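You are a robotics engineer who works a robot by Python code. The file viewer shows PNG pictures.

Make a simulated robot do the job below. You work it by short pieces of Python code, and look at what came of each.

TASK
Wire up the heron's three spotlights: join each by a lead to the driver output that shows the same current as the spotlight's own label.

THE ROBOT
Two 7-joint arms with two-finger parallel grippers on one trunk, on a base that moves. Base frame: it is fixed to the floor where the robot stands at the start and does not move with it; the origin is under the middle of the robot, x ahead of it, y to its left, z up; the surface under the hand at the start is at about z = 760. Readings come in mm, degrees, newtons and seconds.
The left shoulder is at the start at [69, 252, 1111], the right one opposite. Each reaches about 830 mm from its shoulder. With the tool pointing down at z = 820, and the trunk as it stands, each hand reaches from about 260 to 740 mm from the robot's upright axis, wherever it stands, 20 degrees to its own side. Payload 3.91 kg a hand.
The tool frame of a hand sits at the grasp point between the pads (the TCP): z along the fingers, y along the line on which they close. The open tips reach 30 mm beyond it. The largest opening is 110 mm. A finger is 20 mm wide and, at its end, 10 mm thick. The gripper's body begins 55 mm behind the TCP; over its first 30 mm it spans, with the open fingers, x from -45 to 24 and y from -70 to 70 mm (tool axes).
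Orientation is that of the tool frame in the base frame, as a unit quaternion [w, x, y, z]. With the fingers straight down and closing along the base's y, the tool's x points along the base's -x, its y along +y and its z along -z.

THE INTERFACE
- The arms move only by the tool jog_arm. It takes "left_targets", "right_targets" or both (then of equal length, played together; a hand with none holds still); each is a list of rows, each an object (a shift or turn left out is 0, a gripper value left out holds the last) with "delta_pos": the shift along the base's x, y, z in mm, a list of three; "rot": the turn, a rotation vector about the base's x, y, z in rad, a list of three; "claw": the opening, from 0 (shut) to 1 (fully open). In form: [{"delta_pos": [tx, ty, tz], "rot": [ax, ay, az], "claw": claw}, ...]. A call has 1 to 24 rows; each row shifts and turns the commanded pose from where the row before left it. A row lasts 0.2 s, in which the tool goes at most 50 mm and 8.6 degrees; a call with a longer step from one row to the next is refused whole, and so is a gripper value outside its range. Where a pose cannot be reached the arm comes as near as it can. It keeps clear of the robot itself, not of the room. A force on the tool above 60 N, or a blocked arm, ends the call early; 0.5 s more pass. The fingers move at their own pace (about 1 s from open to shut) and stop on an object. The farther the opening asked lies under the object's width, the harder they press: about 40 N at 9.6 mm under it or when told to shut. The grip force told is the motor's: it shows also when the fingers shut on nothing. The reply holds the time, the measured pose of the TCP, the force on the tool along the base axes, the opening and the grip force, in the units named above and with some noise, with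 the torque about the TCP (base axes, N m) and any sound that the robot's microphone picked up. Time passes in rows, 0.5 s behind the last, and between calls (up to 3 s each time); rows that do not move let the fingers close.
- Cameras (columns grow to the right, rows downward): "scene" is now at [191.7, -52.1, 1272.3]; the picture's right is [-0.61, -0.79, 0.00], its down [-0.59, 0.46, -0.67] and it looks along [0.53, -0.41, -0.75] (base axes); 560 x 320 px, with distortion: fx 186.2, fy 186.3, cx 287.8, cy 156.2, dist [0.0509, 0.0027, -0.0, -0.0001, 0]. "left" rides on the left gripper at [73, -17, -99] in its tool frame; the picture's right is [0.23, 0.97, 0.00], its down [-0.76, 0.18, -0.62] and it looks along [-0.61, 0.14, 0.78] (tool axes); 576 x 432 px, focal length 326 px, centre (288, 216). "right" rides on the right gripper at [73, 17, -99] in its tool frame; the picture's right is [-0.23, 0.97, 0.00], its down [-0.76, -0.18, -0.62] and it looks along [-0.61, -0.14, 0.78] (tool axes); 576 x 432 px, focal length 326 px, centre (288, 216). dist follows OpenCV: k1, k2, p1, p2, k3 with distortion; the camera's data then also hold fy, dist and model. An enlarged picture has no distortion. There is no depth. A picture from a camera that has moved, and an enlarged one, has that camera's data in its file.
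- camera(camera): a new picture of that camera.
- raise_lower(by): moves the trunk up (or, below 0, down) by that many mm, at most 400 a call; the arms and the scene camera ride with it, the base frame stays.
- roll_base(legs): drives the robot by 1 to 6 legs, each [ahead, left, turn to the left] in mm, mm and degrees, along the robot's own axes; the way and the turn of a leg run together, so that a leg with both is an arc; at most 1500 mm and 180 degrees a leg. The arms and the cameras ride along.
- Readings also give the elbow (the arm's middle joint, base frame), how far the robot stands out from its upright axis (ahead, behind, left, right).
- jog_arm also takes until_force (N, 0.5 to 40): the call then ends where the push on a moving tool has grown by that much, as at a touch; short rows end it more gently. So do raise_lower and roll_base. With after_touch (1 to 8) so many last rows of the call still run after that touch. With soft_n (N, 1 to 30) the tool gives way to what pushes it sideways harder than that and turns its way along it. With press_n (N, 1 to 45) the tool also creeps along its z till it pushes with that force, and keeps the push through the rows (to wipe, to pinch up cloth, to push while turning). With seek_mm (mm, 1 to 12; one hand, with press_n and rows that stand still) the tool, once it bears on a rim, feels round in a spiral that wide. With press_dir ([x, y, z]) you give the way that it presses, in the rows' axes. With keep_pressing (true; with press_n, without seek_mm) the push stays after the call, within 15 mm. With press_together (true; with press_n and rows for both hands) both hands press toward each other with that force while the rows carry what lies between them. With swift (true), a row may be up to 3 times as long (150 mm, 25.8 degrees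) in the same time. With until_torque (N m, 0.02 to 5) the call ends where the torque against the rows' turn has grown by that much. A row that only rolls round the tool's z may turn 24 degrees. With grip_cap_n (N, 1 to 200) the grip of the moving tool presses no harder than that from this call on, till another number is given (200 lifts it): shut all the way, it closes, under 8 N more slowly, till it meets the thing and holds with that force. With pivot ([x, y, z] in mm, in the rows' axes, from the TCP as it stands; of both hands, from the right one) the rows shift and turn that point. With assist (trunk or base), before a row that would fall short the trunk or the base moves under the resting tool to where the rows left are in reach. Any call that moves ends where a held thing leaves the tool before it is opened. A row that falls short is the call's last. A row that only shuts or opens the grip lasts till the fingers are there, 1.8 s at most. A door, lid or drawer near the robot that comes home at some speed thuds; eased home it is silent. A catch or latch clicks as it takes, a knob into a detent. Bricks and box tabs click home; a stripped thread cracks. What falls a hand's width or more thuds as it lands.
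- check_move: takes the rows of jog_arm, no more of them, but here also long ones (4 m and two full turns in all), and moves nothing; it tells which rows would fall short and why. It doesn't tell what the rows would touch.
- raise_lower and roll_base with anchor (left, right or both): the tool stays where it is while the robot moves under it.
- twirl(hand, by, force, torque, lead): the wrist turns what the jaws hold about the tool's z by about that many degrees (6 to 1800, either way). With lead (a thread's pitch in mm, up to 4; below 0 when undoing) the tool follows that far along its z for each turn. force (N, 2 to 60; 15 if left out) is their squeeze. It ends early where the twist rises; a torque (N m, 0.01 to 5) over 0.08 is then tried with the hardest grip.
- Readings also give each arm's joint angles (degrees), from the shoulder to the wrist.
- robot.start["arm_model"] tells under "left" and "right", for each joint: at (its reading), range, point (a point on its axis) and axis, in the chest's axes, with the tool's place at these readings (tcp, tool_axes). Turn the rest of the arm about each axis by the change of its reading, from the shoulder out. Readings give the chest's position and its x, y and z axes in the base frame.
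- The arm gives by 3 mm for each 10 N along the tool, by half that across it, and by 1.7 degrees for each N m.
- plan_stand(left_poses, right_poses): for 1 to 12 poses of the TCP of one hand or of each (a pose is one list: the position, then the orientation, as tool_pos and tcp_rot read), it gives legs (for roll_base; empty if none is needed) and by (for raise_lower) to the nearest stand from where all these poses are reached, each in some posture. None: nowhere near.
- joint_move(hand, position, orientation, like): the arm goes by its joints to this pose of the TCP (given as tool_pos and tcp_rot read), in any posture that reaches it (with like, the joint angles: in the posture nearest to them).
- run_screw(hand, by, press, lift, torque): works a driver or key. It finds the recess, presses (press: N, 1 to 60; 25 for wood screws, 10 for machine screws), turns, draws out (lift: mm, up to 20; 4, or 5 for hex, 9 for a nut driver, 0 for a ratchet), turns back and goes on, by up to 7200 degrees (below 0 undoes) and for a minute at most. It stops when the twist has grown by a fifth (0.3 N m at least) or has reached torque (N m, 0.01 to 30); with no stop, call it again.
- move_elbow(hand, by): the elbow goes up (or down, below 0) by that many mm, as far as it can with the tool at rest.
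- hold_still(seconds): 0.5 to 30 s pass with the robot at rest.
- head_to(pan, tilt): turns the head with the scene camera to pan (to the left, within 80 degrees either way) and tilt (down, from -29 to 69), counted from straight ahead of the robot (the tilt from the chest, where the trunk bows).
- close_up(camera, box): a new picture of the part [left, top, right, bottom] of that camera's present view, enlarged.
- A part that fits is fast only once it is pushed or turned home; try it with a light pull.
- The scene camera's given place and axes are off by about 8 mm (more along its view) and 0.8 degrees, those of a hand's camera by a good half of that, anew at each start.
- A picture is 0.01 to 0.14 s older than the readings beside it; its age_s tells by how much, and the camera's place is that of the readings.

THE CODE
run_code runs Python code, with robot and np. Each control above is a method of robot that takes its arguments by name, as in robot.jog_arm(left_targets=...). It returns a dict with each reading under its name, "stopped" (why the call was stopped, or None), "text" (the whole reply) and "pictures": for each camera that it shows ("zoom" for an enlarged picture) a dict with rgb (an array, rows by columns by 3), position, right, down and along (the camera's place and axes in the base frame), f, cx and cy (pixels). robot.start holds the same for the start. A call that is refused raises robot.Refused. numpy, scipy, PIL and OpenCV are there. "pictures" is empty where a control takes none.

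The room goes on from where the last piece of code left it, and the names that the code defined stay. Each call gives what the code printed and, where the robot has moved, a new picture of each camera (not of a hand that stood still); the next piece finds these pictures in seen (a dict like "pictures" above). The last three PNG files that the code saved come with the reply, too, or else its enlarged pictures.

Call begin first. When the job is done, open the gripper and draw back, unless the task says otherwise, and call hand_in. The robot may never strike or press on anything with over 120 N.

Request:
begin()

```text
The code runs in /workdir/runs/start0.
time: 0.0
left_tool_pos: [430.3, -39.9, 1133.5]
left_tcp_rot: [0.0, -0.001, 1.0, 0.0]
left_force: [0.0, -0.2, 0.4]
left_moment: [-0.02, -0.03, 0.01]
left_finger_gap: 109.9
left_grip_force: 0.1
left_joint angles: [130.3, 2.0, -65.7, 85.6, 100.5, -115.1, 88.5]
left_elbow: [396.2, 237.4, 1188.7]
right_tool_pos: [324.2, -400.4, 1145.3]
right_tcp_rot: [0.001, -0.001, 1.0, -0.001]
right_force: [-0.4, -0.5, 0.4]
right_moment: [0.01, 0.0, -0.01]
right_finger_gap: 110.1
right_grip_force: 0.2
right_joint angles: [43.3, 117.4, 12.9, 120.5, 127.6, -98.4, 33.0]
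right_elbow: [58.7, -546.2, 1270.7]
trunk travel left (down, up): [-375.0, 139.0]
robot x, y, heading: [-3.0, -3.6, -0.0]
stands out: [483.0, 300.0, 318.0, 625.0]
chest position: [50.5, -0.5, 1120.0]
chest axes: [[0.8749, 0.0, -0.4843], [0.0, 1.0, 0.0], [0.4843, 0.0, 0.8749]]
head pan, tilt: [-37.6, 48.3]
at 0 s; pictures: scene, right, left
```

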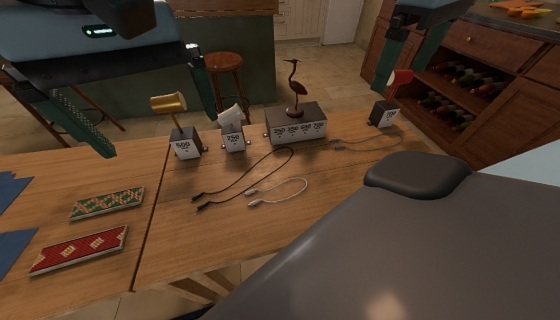

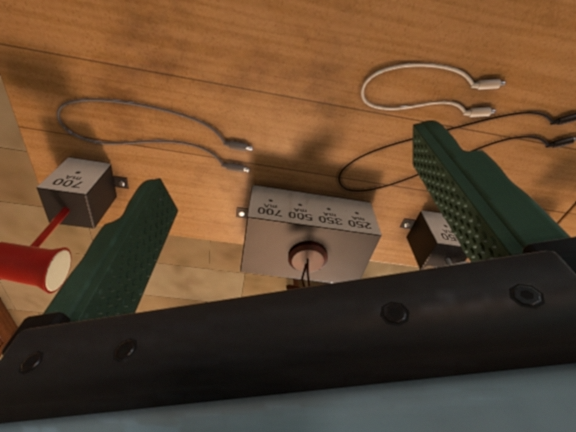

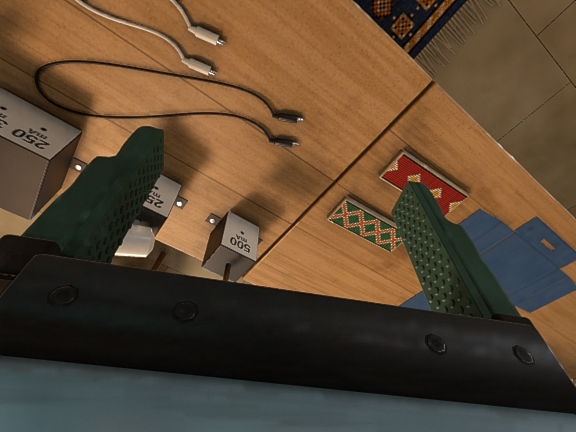

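```python
import os, json
from PIL import Image
print(robot.start.keys())
for k,v in robot.start['pictures'].items():
    print(k, {a:(b if a!='rgb' else b.shape) for a,b in v.items()})
print(robot.start['arm_model'])
r=robot.close_up(camera='scene', box=[140,50,420,220])
Image.fromarray(r['pictures']['zoom']['rgb']).save('a.png')
print(r['text'])
r=robot.close_up(camera='scene', box=[250,90,340,150])
Image.fromarray(r['pictures']['zoom']['rgb']).save('b.png')
r=robot.close_up(camera='scene', box=[160,85,260,165])
Image.fromarray(r['pictures']['zoom']['rgb']).save('c.png')
```

```text
dict_keys(['stopped', 'text', 'time', 'left_tool_pos', 'left_tcp_rot', 'left_force', 'left_moment', 'left_finger_gap', 'left_grip_force', 'left_joint angles', 'left_elbow', 'right_tool_pos', 'right_tcp_rot', 'right_force', 'right_moment', 'right_finger_gap', 'right_grip_force', 'right_joint angles', 'right_elbow', 'trunk travel left (down, up)', 'robot x, y, heading', 'stands out', 'chest position', 'chest axes', 'head pan, tilt', 'pictures', 'arm_model'])
scene {'position': array([ 191.7,  -52.1, 1272.3]), 'right': array([-0.6098, -0.7925,  0.    ]), 'down': array([-0.5919,  0.4554, -0.665 ]), 'along': array([ 0.5271, -0.4055, -0.7468]), 'f': 186.2, 'cx': 287.8, 'cy': 156.2, 'fy': 186.3, 'dist': array([ 0.0509,  0.0027, -0.    , -0.0001,  0.    ]), 'model': 'radial', 'age_s': 0.057, 'rgb': (320, 560, 3)}
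right {'position': array([ 248.7, -384.8, 1244.5]), 'right': array([ 2.269e-01,  9.739e-01, -2.000e-04]), 'down': array([ 0.7617, -0.1774,  0.6232]), 'along': array([ 0.6069, -0.1415, -0.7821]), 'f': 326.3, 'cx': 288.0, 'cy': 216.0, 'age_s': 0.041, 'rgb': (432, 576, 3)}
left {'position': array([ 358. ,  -55.2, 1232.4]), 'right': array([-2.284e-01,  9.736e-01, -3.000e-04]), 'down': array([0.7622, 0.179 , 0.6221]), 'along': array([ 0.6057,  0.1418, -0.783 ]), 'f': 326.3, 'cx': 288.0, 'cy': 216.0, 'age_s': 0.032, 'rgb': (432, 576, 3)}
{'left': {'at': [130.34, 1.96, -65.67, 85.6, 100.51, -115.08, 88.51], 'range': [[-66.0, 170.0], [-23.0, 147.0], [-147.0, 147.0], [2.0, 144.0], [-164.0, 164.0], [-115.0, 115.0], [-172.0, 172.0]], 'point': [[20.0, 182.0, 0.0], [20.0, 252.0, 0.0], [96.1, 255.4, 64.6], [266.2, 236.1, 225.3], [271.5, 150.2, 281.5], [233.1, -38.9, 361.5], [259.8, -38.9, 313.4]], 'axis': [[0.0, -1.0, 0.0], [-0.6473, 0.0, 0.7622], [-0.7618, -0.0342, -0.6469], [0.6006, -0.4118, -0.6854], [0.1838, 0.9053, -0.3829], [-0.8746, -0.0272, -0.484], [-0.4842, 0.0002, 0.875]], 'slides': [False, False, False, False, False, False, False], 'tcp': [325.1, -39.0, 195.3], 'tool_axes': [[-0.875, -0.0011, -0.4842], [-0.0009, 1.0, -0.0007], [0.4842, -0.0002, -0.875]]}, 'right': {'at': [43.3, 117.39, 12.85, 120.5, 127.57, -98.39, 32.99], 'range': [[-66.0, 170.0], [-23.0, 147.0], [-147.0, 147.0], [2.0, 144.0], [-164.0, 164.0], [-115.0, 115.0], [-172.0, 172.0]], 'point': [[20.0, -182.0, 0.0], [20.0, -252.0, 0.0], [-11.5, -340.6, 33.4], [-67.8, -544.4, 135.8], [-2.8, -512.8, 208.9], [134.0, -400.3, 319.6], [160.7, -400.3, 271.5]], 'axis': [[0.0, -1.0, 0.0], [-0.7278, 0.0, -0.6858], [-0.3155, -0.8879, 0.3349], [-0.7555, 0.4486, 0.4775], [0.6549, 0.5388, 0.53], [0.4761, -0.8387, 0.2644], [0.4851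, -0.0003, -0.8745]], 'slides': [False, False, False, False, False, False, False], 'tcp': [226.2, -400.3, 153.5], 'tool_axes': [[-0.8745, -0.0001, -0.4851], [0.0, 1.0, -0.0003], [0.4851, -0.0003, -0.8745]]}}
1.90 times; it has an f, cx and cy of its own
at 0 s; pictures: a.png, b.png, c.png
```

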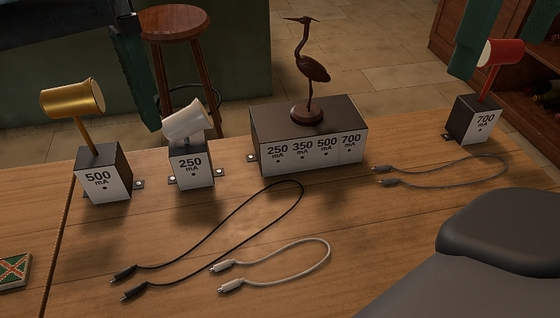

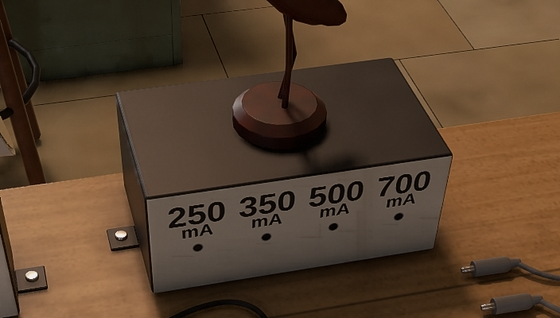

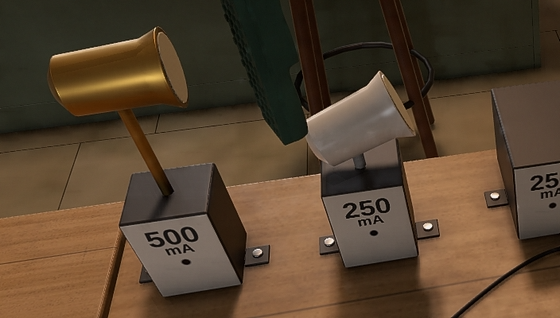

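```python
import cv2
from scipy.spatial.transform import Rotation as R
def ray(p,u,v):
    if 'dist' in p and p.get('dist') is not None:
        K=np.array([[p['f'],0,p['cx']],[0,p.get('fy',p['f']),p['cy']],[0,0,1]])
        x,y=cv2.undistortPoints(np.array([[[u,v]]],float),K,np.array(p['dist']))[0,0]
    else:
        x,y=(u-p['cx'])/p['f'],(v-p['cy'])/p['f']
    d=np.array(p['right'])*x+np.array(p['down'])*y+np.array(p['along'])
    return np.array(p['position'],float),d/np.linalg.norm(d)
def onz(p,u,v,z=760):
    o,d=ray(p,u,v); return o+d*(z-o[2])/d[2]
def proj(p,P):
    q=np.array(P,float)-p['position']
    x,y,z=q@p['right'],q@p['down'],q@p['along']
    x/=z;y/=z
    if p.get('dist') is not None:
        k=p['dist'];r2=x*x+y*y;s=1+k[0]*r2+k[1]*r2*r2;x*=s;y*=s
    return np.array([p['f']*x+p['cx'],p['f']*y+p['cy']])
def tri(obs):
    A=np.zeros((3,3));b=np.zeros(3);rs=[]
    for p,u,v in obs:
        o,d=ray(p,u,v);M=np.eye(3)-np.outer(d,d);A+=M;b+=M@o;rs.append((o,M))
    X=np.linalg.solve(A,b)
    return X,[float(np.linalg.norm(M@(X-o)).round(2)) for o,M in rs]
np.set_printoptions(precision=2,suppress=True,linewidth=160)
S=robot.start['pictures']
sc=S['scene']
for n,(u,v) in dict(b500l=(179,160),b500r=(202,158),b250l=(225,152),b250r=(246,151),drvl=(274,146),drvr=(326,138),b700l=(377,127),b700r=(391,124),blk1=(195,197),blk2=(201,208),blkloop=(289,149),wh1=(250,193),wh2=(254,203),whloop=(306,184),g1=(331,141),g2=(333,147),gloop=(403,138),tf1=(135,292),tf2=(250,258),tb1=(10,151),tb2=(360,112)).items():
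    print(n,onz(sc,u,v))
r=robot.close_up(camera='right', box=[200,110,320,200]);Image.fromarray(r['pictures']['zoom']['rgb']).save('a.png')
r=robot.close_up(camera='left', box=[160,10,320,160]);Image.fromarray(r['pictures']['zoom']['rgb']).save('b.png')
r=robot.close_up(camera='right', box=[20,70,400,300]);Image.fromarray(r['pictures']['zoom']['rgb']).save('c.png')
```

```text
b500l [775.01 -12.45 760.  ]
b500r [735.47 -79.23 760.  ]
b250l [ 713.06 -157.08  760.  ]
b250r [ 670.11 -221.45  760.  ]
drvl [ 627.75 -320.16  760.  ]
drvr [ 537.23 -511.85  760.  ]
b700l [ 454.44 -729.12  760.  ]
b700r [ 430.4  -791.69  760.  ]
blk1 [593.81  -4.98 760.  ]
blk2 [547.4   -6.18 760.  ]
blkloop [ 579.63 -356.31  760.  ]
wh1 [ 503.38 -142.98  760.  ]
wh2 [ 466.23 -135.43  760.  ]
whloop [ 421.49 -303.44  760.  ]
g1 [ 512.81 -514.96  760.  ]
g2 [ 484.89 -496.71  760.  ]
gloop [ 351.99 -749.67  760.  ]
tf1 [443.49 170.19 760.  ]
tf2 [345.19 -53.34 760.  ]
tb1 [1151.17  407.73  760.  ]
tb2 [ 566.44 -760.39  760.  ]
at 0 s; pictures: a.png, b.png, c.png
```

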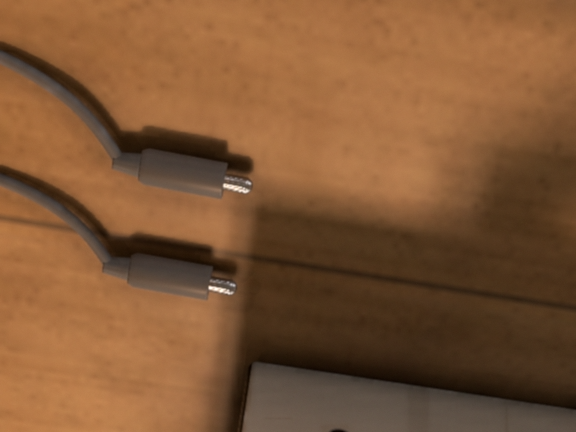

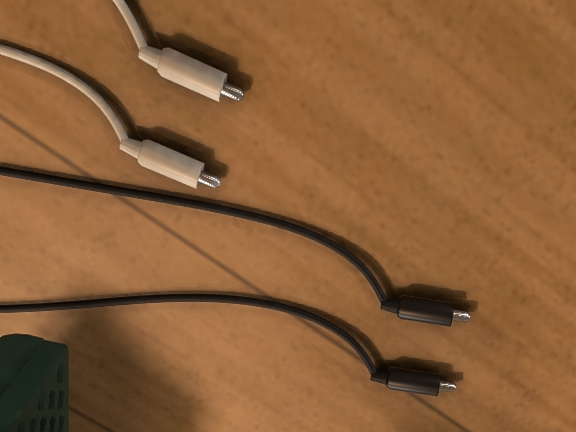

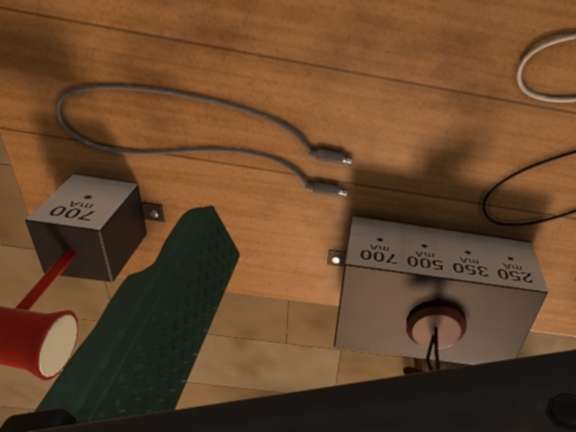

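```python
def save(p,n,scale=1):
    im=Image.fromarray(p['rgb'])
    if scale!=1: im=im.resize((int(im.width*scale),int(im.height*scale)),Image.LANCZOS)
    im.save(n)
views={}
for n,(pan,tilt) in dict(a=(0,69),b=(-75,60),c=(45,55)).items():
    r=robot.head_to(pan=pan,tilt=tilt)
    p=robot.camera(camera='scene')['pictures']['scene'];views[n]=p
    save(p,n+'.png',2)
    print(p['position'],p['along'])
r=robot.head_to(pan=-25,tilt=35)
print(r['text'])
```

```text
[ 183.7   -0.  1246.1] [ 0.36 -0.   -0.93]
[ 142.6  -69.4 1256.1] [ 0.13 -0.48 -0.87]
[ 179.2   55.2 1262.7] [ 0.41  0.41 -0.82]
time: 7.5
left_tool_pos: [430.3, -39.8, 1133.5]
left_tcp_rot: [0.0, -0.001, 1.0, 0.0]
left_force: [0.1, -0.2, 0.4]
left_moment: [0.0, -0.02, -0.01]
left_finger_gap: 109.9
left_grip_force: 0.1
left_joint angles: [130.3, 2.0, -65.7, 85.6, 100.5, -115.1, 88.5]
left_elbow: [396.2, 237.4, 1188.7]
right_tool_pos: [324.2, -400.4, 1145.3]
right_tcp_rot: [0.001, -0.001, 1.0, -0.001]
right_force: [0.5, -1.6, 0.2]
right_moment: [-0.02, 0.0, -0.04]
right_finger_gap: 110.1
right_grip_force: 0.0
right_joint angles: [43.3, 117.4, 12.9, 120.5, 127.6, -98.4, 33.0]
right_elbow: [58.7, -546.2, 1270.7]
trunk travel left (down, up): [-375.0, 139.0]
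robot x, y, heading: [-3.0, -3.6, -0.0]
stands out: [483.0, 300.0, 318.0, 625.0]
chest position: [50.5, -0.5, 1120.0]
chest axes: [[0.8749, 0.0, -0.4843], [0.0, 1.0, 0.0], [0.4843, 0.0, 0.8749]]
head pan, tilt: [-25.1, 35.1]
at 8 s; pictures: scene, a.png, b.png, c.png
```

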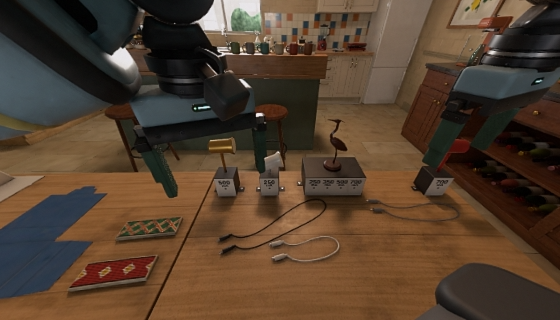

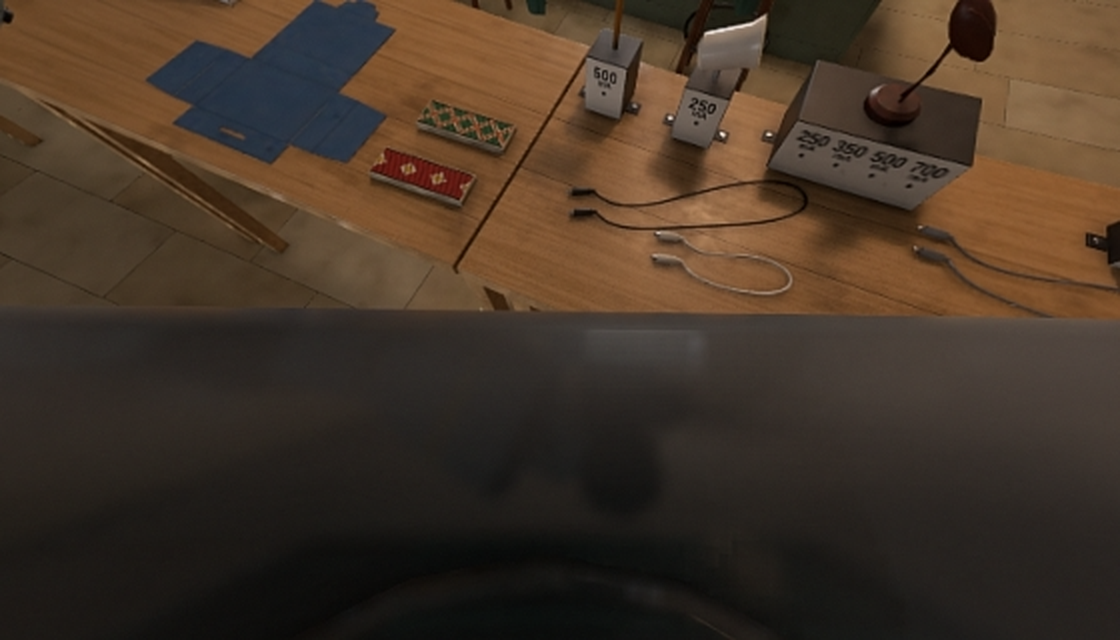

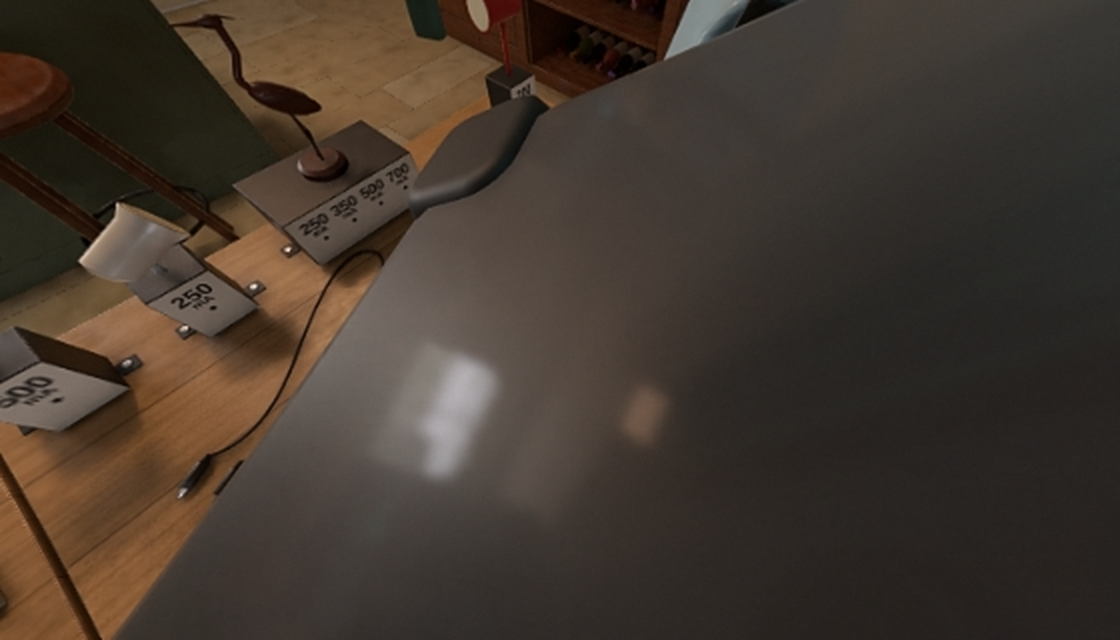

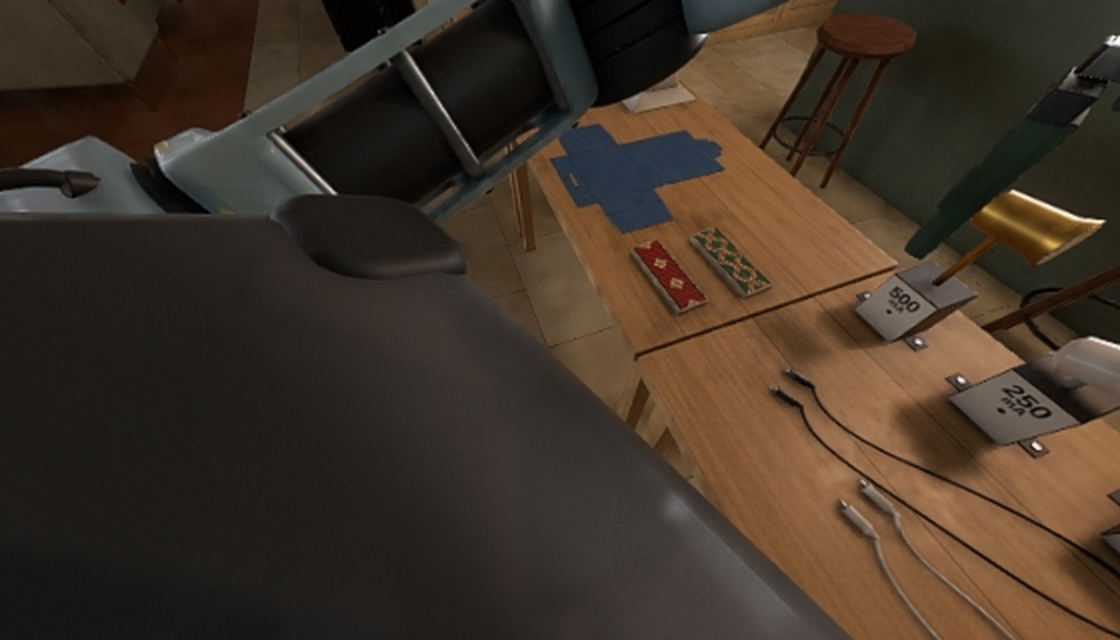

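```python
for n,(pan,tilt) in dict(a=(-80,20),b=(80,20)).items():
    r=robot.head_to(pan=pan,tilt=tilt)
    p=robot.camera(camera='scene')['pictures']['scene'];views[n+'2']=p
    save(p,n+'.png',2)
r=robot.head_to(pan=-25,tilt=45)
p=robot.camera(camera='scene')['pictures']['scene'];views['c2']=p
save(p,'c.png',2)
```

```text
at 14 s; pictures: scene, a.png, b.png, c.png
```

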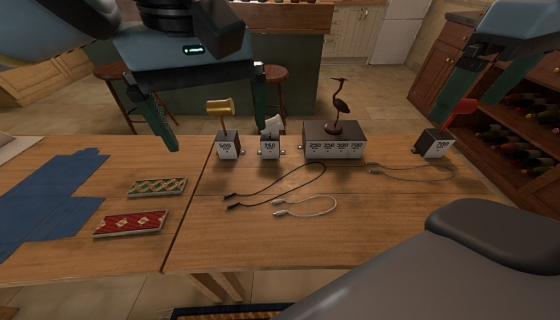

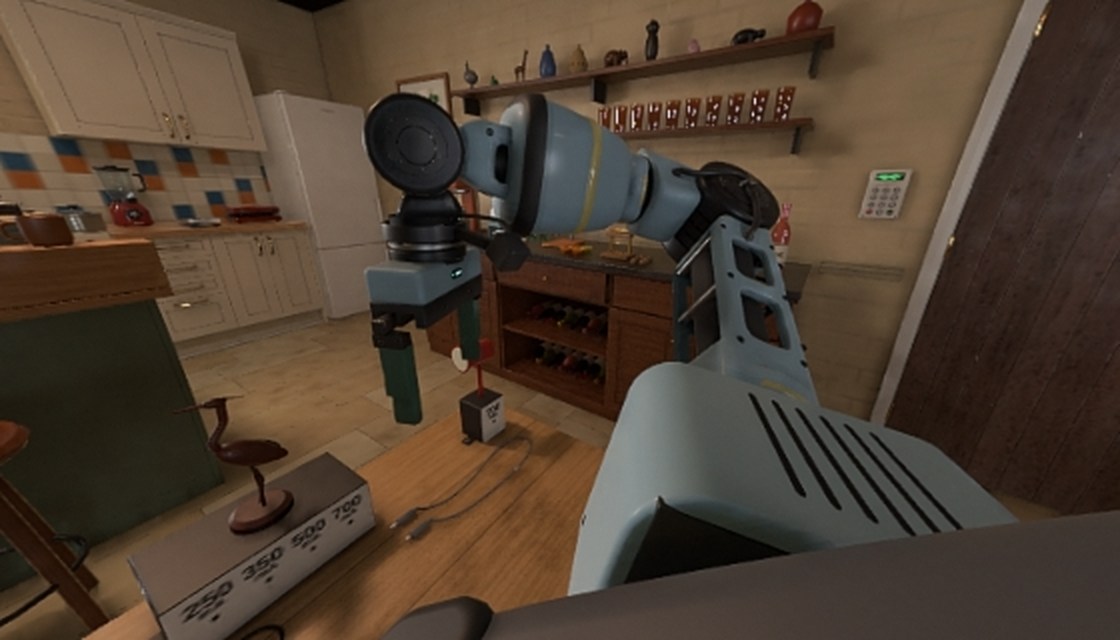

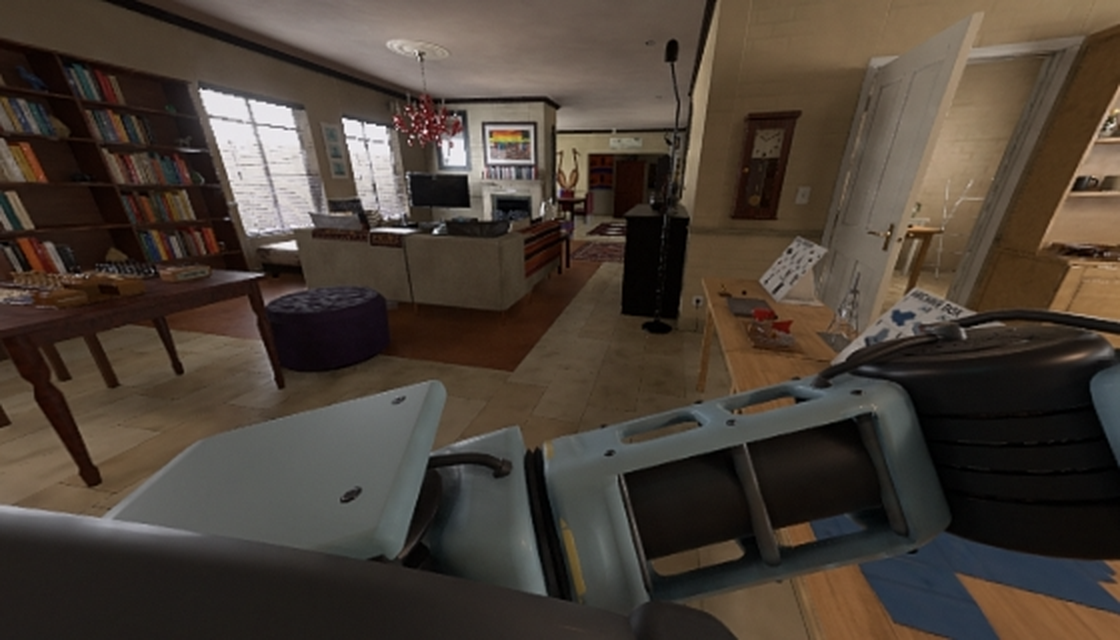

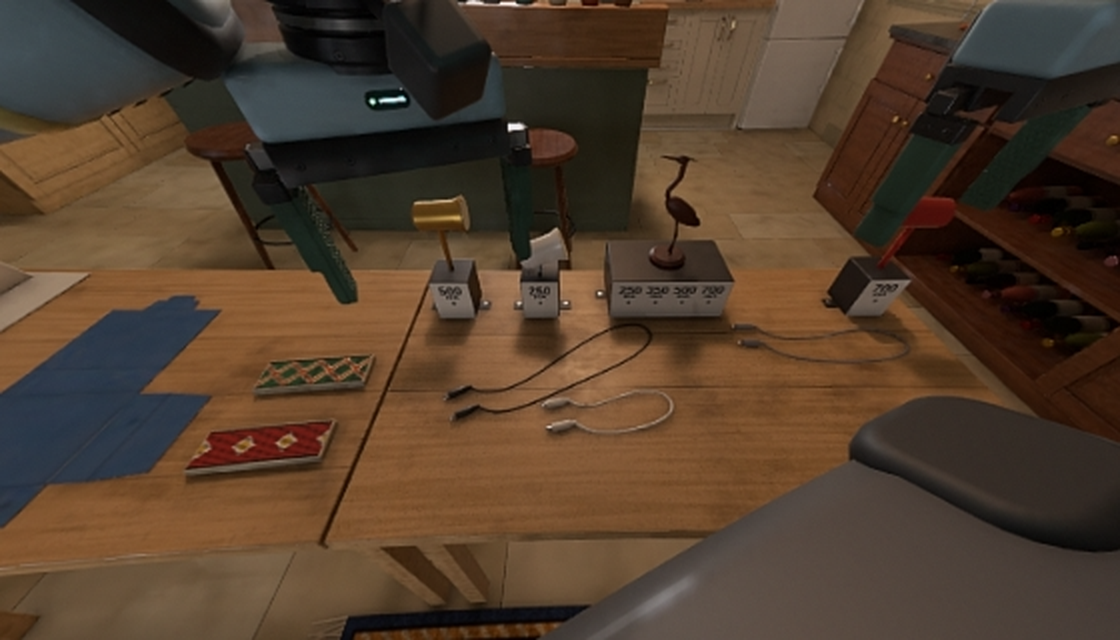

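```python
r=robot.roll_base(legs=[[0,0,-24.5]])
print(r['text'])
r=robot.head_to(pan=0,tilt=45)
p=robot.camera(camera='scene')['pictures']['scene'];views['d']=p
save(p,'c.png',2)
```

```text
time: 16.0
left_tool_pos: [374.1, -216.3, 1134.0]
left_tcp_rot: [0.001, 0.215, 0.977, -0.001]
left_force: [0.3, -0.1, -0.4]
left_moment: [-0.01, 0.0, -0.02]
left_finger_gap: 109.9
left_grip_force: 0.0
left_joint angles: [130.4, 2.0, -65.7, 85.6, 100.5, -115.1, 88.5]
left_elbow: [456.9, 44.8, 1187.8]
right_tool_pos: [125.9, -499.2, 1146.2]
right_tcp_rot: [0.001, 0.214, 0.977, 0.001]
right_force: [-0.1, -0.3, 0.4]
right_moment: [-0.01, 0.03, -0.01]
right_finger_gap: 110.1
right_grip_force: 0.1
right_joint angles: [43.3, 117.4, 12.8, 120.5, 127.6, -98.4, 33.0]
right_elbow: [-176.2, -517.8, 1271.3]
trunk travel left (down, up): [-375.0, 139.0]
robot x, y, heading: [1.8, 2.8, -24.8]
stands out: [484.0, 299.0, 319.0, 625.0]
chest position: [46.7, -22.3, 1121.4]
chest axes: [[0.7938, -0.3676, -0.4845], [0.4201, 0.9075, -0.0002], [0.4397, -0.2034, 0.8748]]
head pan, tilt: [-25.0, 45.0]
at 17 s; pictures: scene, right, left, c.png
```

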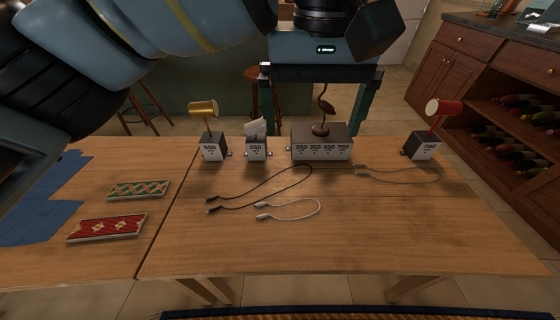

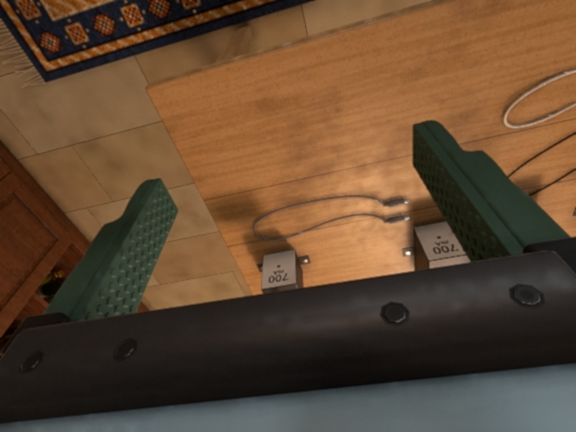

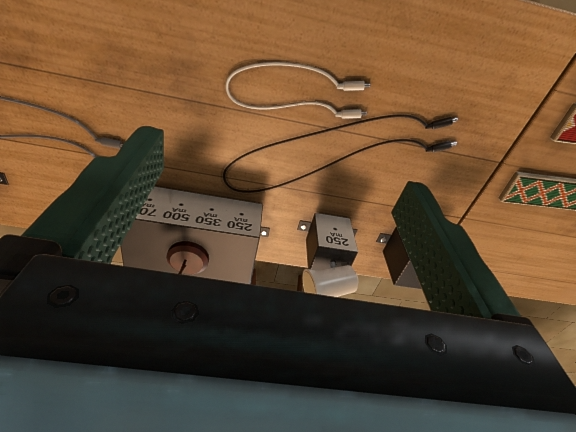

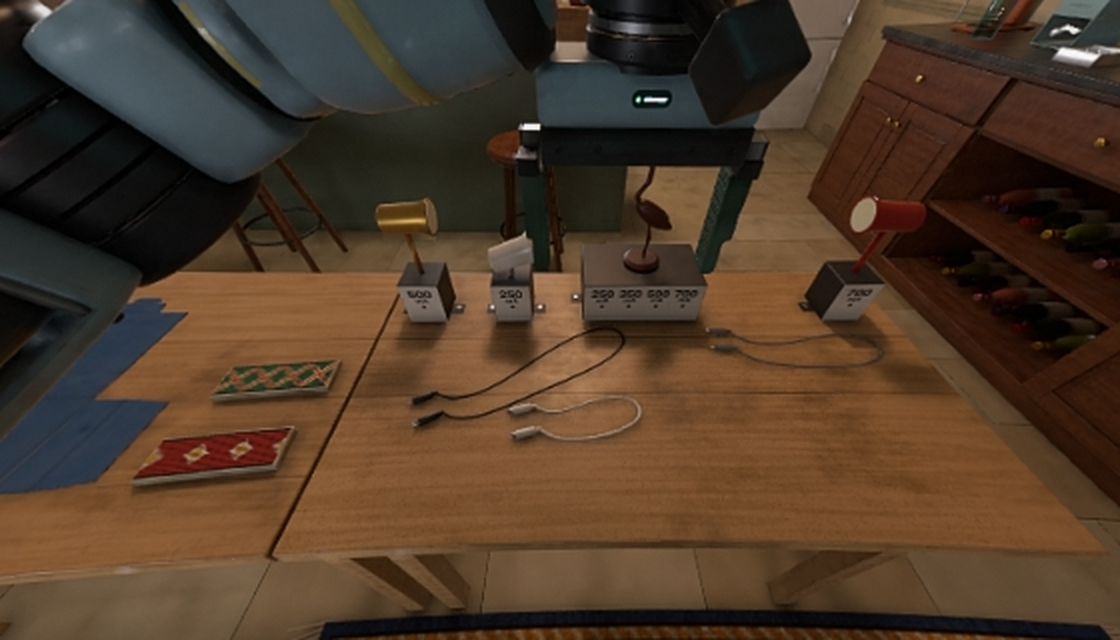

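```python
PSI=-24.0
def Rz(a): return R.from_euler('z',a,degrees=True).as_matrix()
def T2B(p): return Rz(PSI)@np.array(p,float)
def B2T(p): return Rz(PSI).T@np.array(p,float)
def Rtool(yaw,tilt,roll=0):
    a=np.radians(yaw+PSI);t=np.radians(tilt)
    z=np.array([np.cos(a)*np.sin(t),np.sin(a)*np.sin(t),-np.cos(t)]);y=np.array([-np.sin(a),np.cos(a),0]);x=np.cross(y,z)
    M=np.c_[x,y,z]
    if roll: M=R.from_rotvec(np.radians(roll)*np.array([np.cos(a),np.sin(a),0])).as_matrix()@M
    return M
def q2m(q): return R.from_quat([q[1],q[2],q[3],q[0]]).as_matrix()
def m2q(M):
    q=R.from_matrix(M).as_quat();return [float(q[3]),float(q[0]),float(q[1]),float(q[2])]
last=[r]
def upd(r):
    last[0]=r;return r
def state():
    return upd(robot.hold_still(seconds=0.5))
def pose(h,r=None):
    r=r or last[0];return np.array(r[h+'_tool_pos'],float),q2m(r[h+'_tcp_rot'])
def mkrows(p0,M0,p1,M1,claw=None,step=30,astep=6,nmin=1):
    d=np.array(p1)-p0;rv=R.from_matrix(M1@M0.T).as_rotvec()
    n=max(nmin,int(np.ceil(np.linalg.norm(d)/step)),int(np.ceil(np.degrees(np.linalg.norm(rv))/astep)))
    rows=[]
    for i in range(n):
        row={'delta_pos':[float(x) for x in d/n],'rot':[float(x) for x in rv/n]}
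        if claw is not None: row['claw']=float(claw)
        rows.append(row)
    return rows
def brief(h,r=None):
    r=r or last[0];p,M=pose(h,r);Mt=Rz(PSI).T@M
    yaw=np.degrees(np.arctan2(-Mt[0,1],Mt[1,1]));tilt=np.degrees(np.arctan2(-Mt[2,0],-Mt[2,2]));roll=np.degrees(np.arcsin(Mt[2,1]))
    print(h,'T',B2T(p),'yaw %.1f tilt %.1f roll %.1f'%(yaw,tilt,roll),'F(T)',B2T(r[h+'_force']),'gap',r[h+'_finger_gap'],'grip',r[h+'_grip_force'],'q',r[h+'_joint angles'],'elb',B2T(r[h+'_elbow']),'stopped',r['stopped'])
def extra(r):
    keys=('time','left_','right_','trunk travel','robot x','stands out','chest','head pan')
    s=[l for l in r['text'].split('\n') if not l.startswith(keys)]
    if s: print('  >>',' | '.join(s))
def go(h,pT,M=None,claw=None,step=30,astep=6,quiet=False,**kw):
    p0,M0=pose(h)
    if M is None: M=M0
    rows=mkrows(p0,M0,T2B(pT),M,claw,step,astep)
    for i in range(0,len(rows),24):
        r=upd(robot.jog_arm(**{h+'_targets':rows[i:i+24]},**kw))
        if r['stopped']: break
    if not quiet or r['stopped']: brief(h);extra(r)
    return r
def chk(h,*wps):
    p0,M0=pose(h);rows=[]
    for pT,M in wps:
        rows+=mkrows(p0,M0,T2B(pT),M,None,1e4,170);p0,M0=T2B(pT),M
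    r=robot.check_move(**{h+'_targets':rows});print(r['text']);return r
state();brief('left');brief('right')
chk('left',([450,200,1000],Rtool(0,10)),([560,200,900],Rtool(0,25)),([660,280,820],Rtool(0,25)),([660,-150,820],Rtool(0,25)))
chk('left',([450,200,1000],Rtool(0,10)),([540,230,850],Rtool(90,25)),([540,230,790],Rtool(90,25)),([500,60,790],Rtool(90,25)))
chk('right',([450,-300,1000],Rtool(0,10)),([660,-500,820],Rtool(0,25)),([660,-150,820],Rtool(0,25)),([660,124,820],Rtool(0,25)),([660,280,820],Rtool(0,25)))
chk('right',([450,-300,1000],Rtool(0,10)),([660,-270,790],Rtool(90,25)),([500,60,790],Rtool(90,25)),([540,230,790],Rtool(90,25)))
```

```text
left T [ 429.49  -45.88 1134.  ] yaw -0.8 tilt 0.1 roll -0.1 F(T) [-0.02  0.54  0.1 ] gap 109.9 grip 0.1 q [130.3, 2.0, -65.7, 85.6, 100.5, -115.1, 88.5] elb [ 399.18  226.76 1187.8 ] stopped None
right T [ 317.68 -405.22 1146.3 ] yaw -0.8 tilt 0.1 roll 0.1 F(T) [-0.13  1.04 -0.1 ] gap 110.1 grip 0.0 q [43.3, 117.4, 12.9, 120.5, 127.6, -98.4, 33.0] elb [  49.64 -544.7  1271.3 ] stopped None
left hand would fall short: row 4 (row 4: the arm would meet the robot's body; short by 47.0 mm and 0.0 degrees; no clear posture reaches the last pose from here; it does with the base 100.0 mm ahead and 0.0 to the left; it does with the tool turned by [-26.0, -12.0, -9.0] degrees about the base axes; with assist the robot looks for a place from which the rows are in reach)
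every row is in reach
right hand would fall short: row 3, 4, 5 (row 3: joint 1, 2 at its end (1 is at the shoulder); short by 74.0 mm and 0.0 degrees; no clear posture reaches the last pose from here; it does with the base 141.0 mm ahead and 141.0 to the left; with assist the robot looks for a place from which the rows are in reach)
right hand would fall short: row 2, 3, 4 (row 2: joint 1, 2 at its end (1 is at the shoulder); short by 19.0 mm and 6.0 degrees; no clear posture reaches the last pose from here; it does with the base 100.0 mm ahead and 0.0 to the left; it does with the tool turned by [-11.0, -25.0, -13.0] degrees about the base axes; with assist the robot looks for a place from which the rows are in reach)
at 18 s; pictures: scene
```

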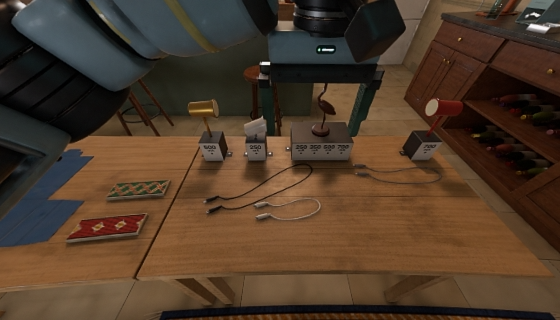

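```python
shots={}
def snap(h,name,fn=None,scale=1):
    st=state()
    p=robot.camera(camera=h)['pictures'][h]
    p=dict(p);p['tcp'],p['M']=pose(h,st);p['hand']=h
    shots[name]=p
    if fn: save(p,fn,scale)
    return p
def zoom(h,box,name=None,fn=None):
    p=dict(robot.close_up(camera=h,box=[int(b) for b in box])['pictures']['zoom'])
    if h!='scene': p['tcp'],p['M']=pose(h);p['hand']=h
    if name: shots[name]=p
    if fn: save(p,fn)
    return p
go('left',[480,200,1020],Rtool(0,10))
snap('left','L1','a.png',1.5)
go('left',[560,200,920],Rtool(0,15))
snap('left','L2','b.png',1.5)
```

```text
left T [ 481.04  201.48 1019.8 ] yaw -0.1 tilt 9.8 roll -0.1 F(T) [-0.13  0.05 -0.2 ] gap 109.9 grip 0.0 q [131.7, 48.4, -88.0, 116.0, 93.7, -92.8, 68.6] elb [ 312.95  474.51 1165.5 ] stopped None
  >> left joints allow a turn about the tool's z of: [240.0, -100.0]
left T [557.26 198.19 918.2 ] yaw -0.1 tilt 15.0 roll 0.1 F(T) [ 0.04 -0.09 -0.4 ] gap 109.9 grip 0.1 q [120.5, 43.5, -94.2, 104.5, 77.0, -80.0, 63.4] elb [ 337.81  453.84 1121.  ] stopped None
  >> left joints allow a turn about the tool's z of: [230.0, -110.0]
at 23 s; pictures: scene, left, a.png, b.png
```

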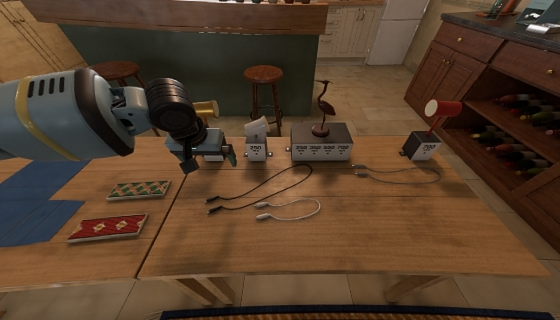

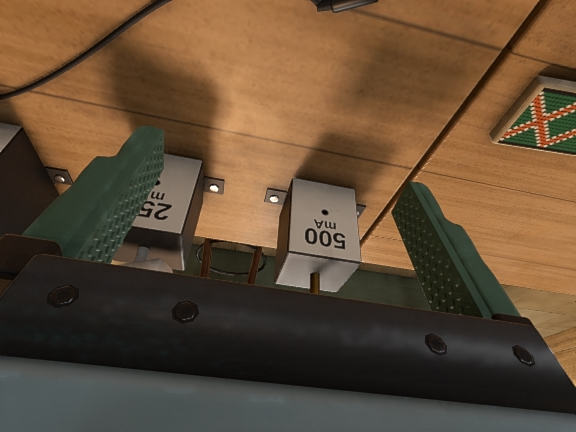

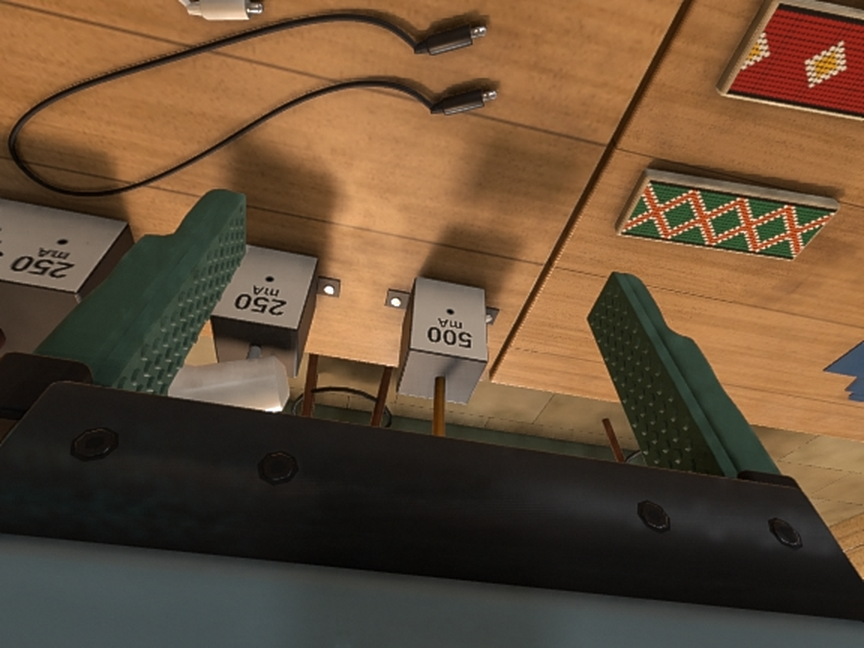

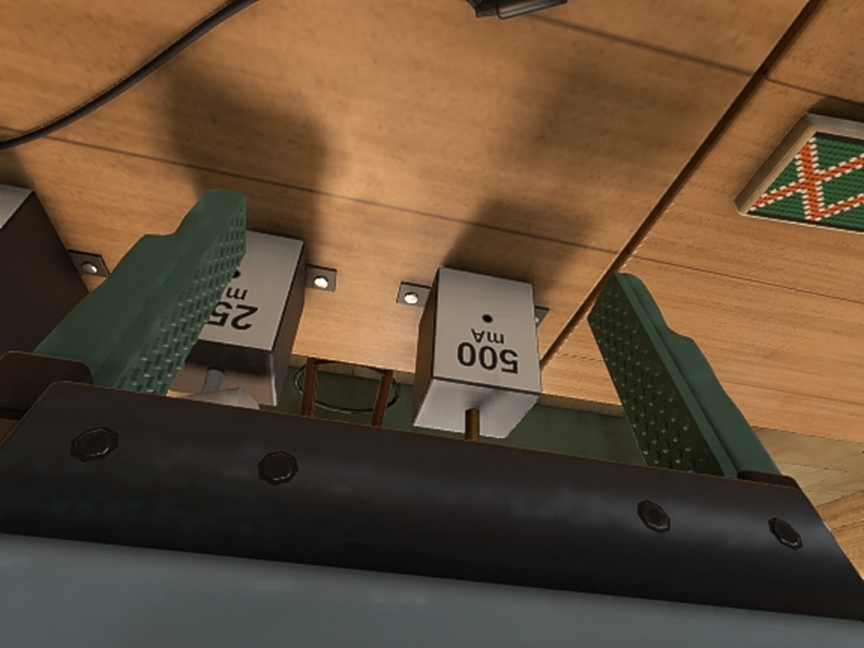

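```python
brief('left')
V=[('L3',[580,240,880],Rtool(0,25)),('L4',[570,110,880],Rtool(0,25)),('L5',[560,60,900],Rtool(-35,10)),('L6',[560,260,900],Rtool(-35,10)),('L7',[540,200,900],Rtool(35,10)),('L8',[540,200,920],Rtool(80,0)),('L9',[520,170,900],Rtool(0,-15))]
chk('left',*[(p,M) for _,p,M in V])
```

```text
left T [557.84 198.12 919.1 ] yaw 0.1 tilt 15.1 roll 0.3 F(T) [-0.05  0.85 -0.1 ] gap 109.9 grip 0.0 q [120.5, 43.4, -94.2, 104.5, 77.0, -80.0, 63.4] elb [ 336.77  456.44 1119.2 ] stopped None
every row is in reach
at 23 s; pictures: scene
```

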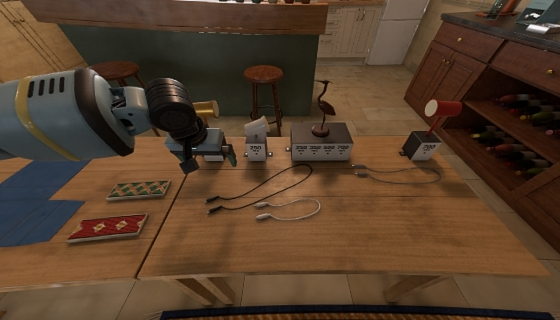

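```python
for n,p,M in V:
    r=go('left',p,M,quiet=True)
    if r['stopped']: break
    snap('left',n);brief('left')
def sheet(names,fn,cols=2):
    ims=[shots[n]['rgb'] for n in names]
    while len(ims)%cols: ims.append(np.zeros_like(ims[0]))
    Image.fromarray(np.vstack([np.hstack(ims[i:i+cols]) for i in range(0,len(ims),cols)])).save(fn)
sheet(['L3','L4','L5','L6'],'a.png');sheet(['L7','L8','L9','L1'],'b.png')
```

```text
left T [579.12 240.33 882.3 ] yaw -0.1 tilt 25.1 roll 0.2 F(T) [ 0.86 -0.71 -0.2 ] gap 109.9 grip 0.1 q [115.5, 49.7, -96.1, 106.5, 62.9, -70.0, 63.5] elb [ 317.79  480.61 1096.  ] stopped None
left T [571.52 110.62 880.8 ] yaw 0.0 tilt 25.0 roll -0.5 F(T) [ 0.19  0.3  -0.6 ] gap 109.9 grip 0.1 q [116.8, 31.4, -96.6, 103.3, 61.6, -76.0, 77.7] elb [ 373.14  397.1  1091.  ] stopped None
left T [561.85  59.8  896.9 ] yaw -35.0 tilt 9.7 roll 0.1 F(T) [0.83 0.59 0.6 ] gap 109.9 grip 0.1 q [118.4, 23.3, -93.4, 90.3, 84.0, -78.3, 33.6] elb [ 396.01  347.95 1105.4 ] stopped None
left T [559.86 258.02 899.1 ] yaw -35.0 tilt 9.7 roll 0.1 F(T) [-0.18  0.9  -0.1 ] gap 109.9 grip 0.0 q [117.5, 51.4, -92.2, 99.2, 86.1, -77.3, 14.1] elb [ 306.93  488.03 1104.8 ] stopped None
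left T [538.5  201.99 901.5 ] yaw 35.3 tilt 10.5 roll 0.1 F(T) [-0.2  -0.53 -0.1 ] gap 109.9 grip 0.2 q [120.5, 41.0, -94.8, 103.8, 79.6, -87.7, 99.4] elb [ 346.25  441.28 1106.9 ] stopped None
left T [541.52 199.39 918.8 ] yaw 80.1 tilt 0.1 roll 0.1 F(T) [ 0.02 -0.54 -0.8 ] gap 109.9 grip 0.0 q [117.9, 40.7, -88.8, 96.6, 89.3, -90.5, 136.9] elb [ 345.9   441.57 1109.6 ] stopped None
left T [518.23 170.31 901.  ] yaw -0.2 tilt -15.1 roll -0.4 F(T) [-0.1  -0.26 -0.7 ] gap 109.9 grip 0.1 q [114.8, 33.7, -88.3, 88.0, 99.2, -97.6, 55.7] elb [ 368.04  406.11 1089.4 ] stopped None
at 40 s; pictures: scene, left, a.png, b.png
```

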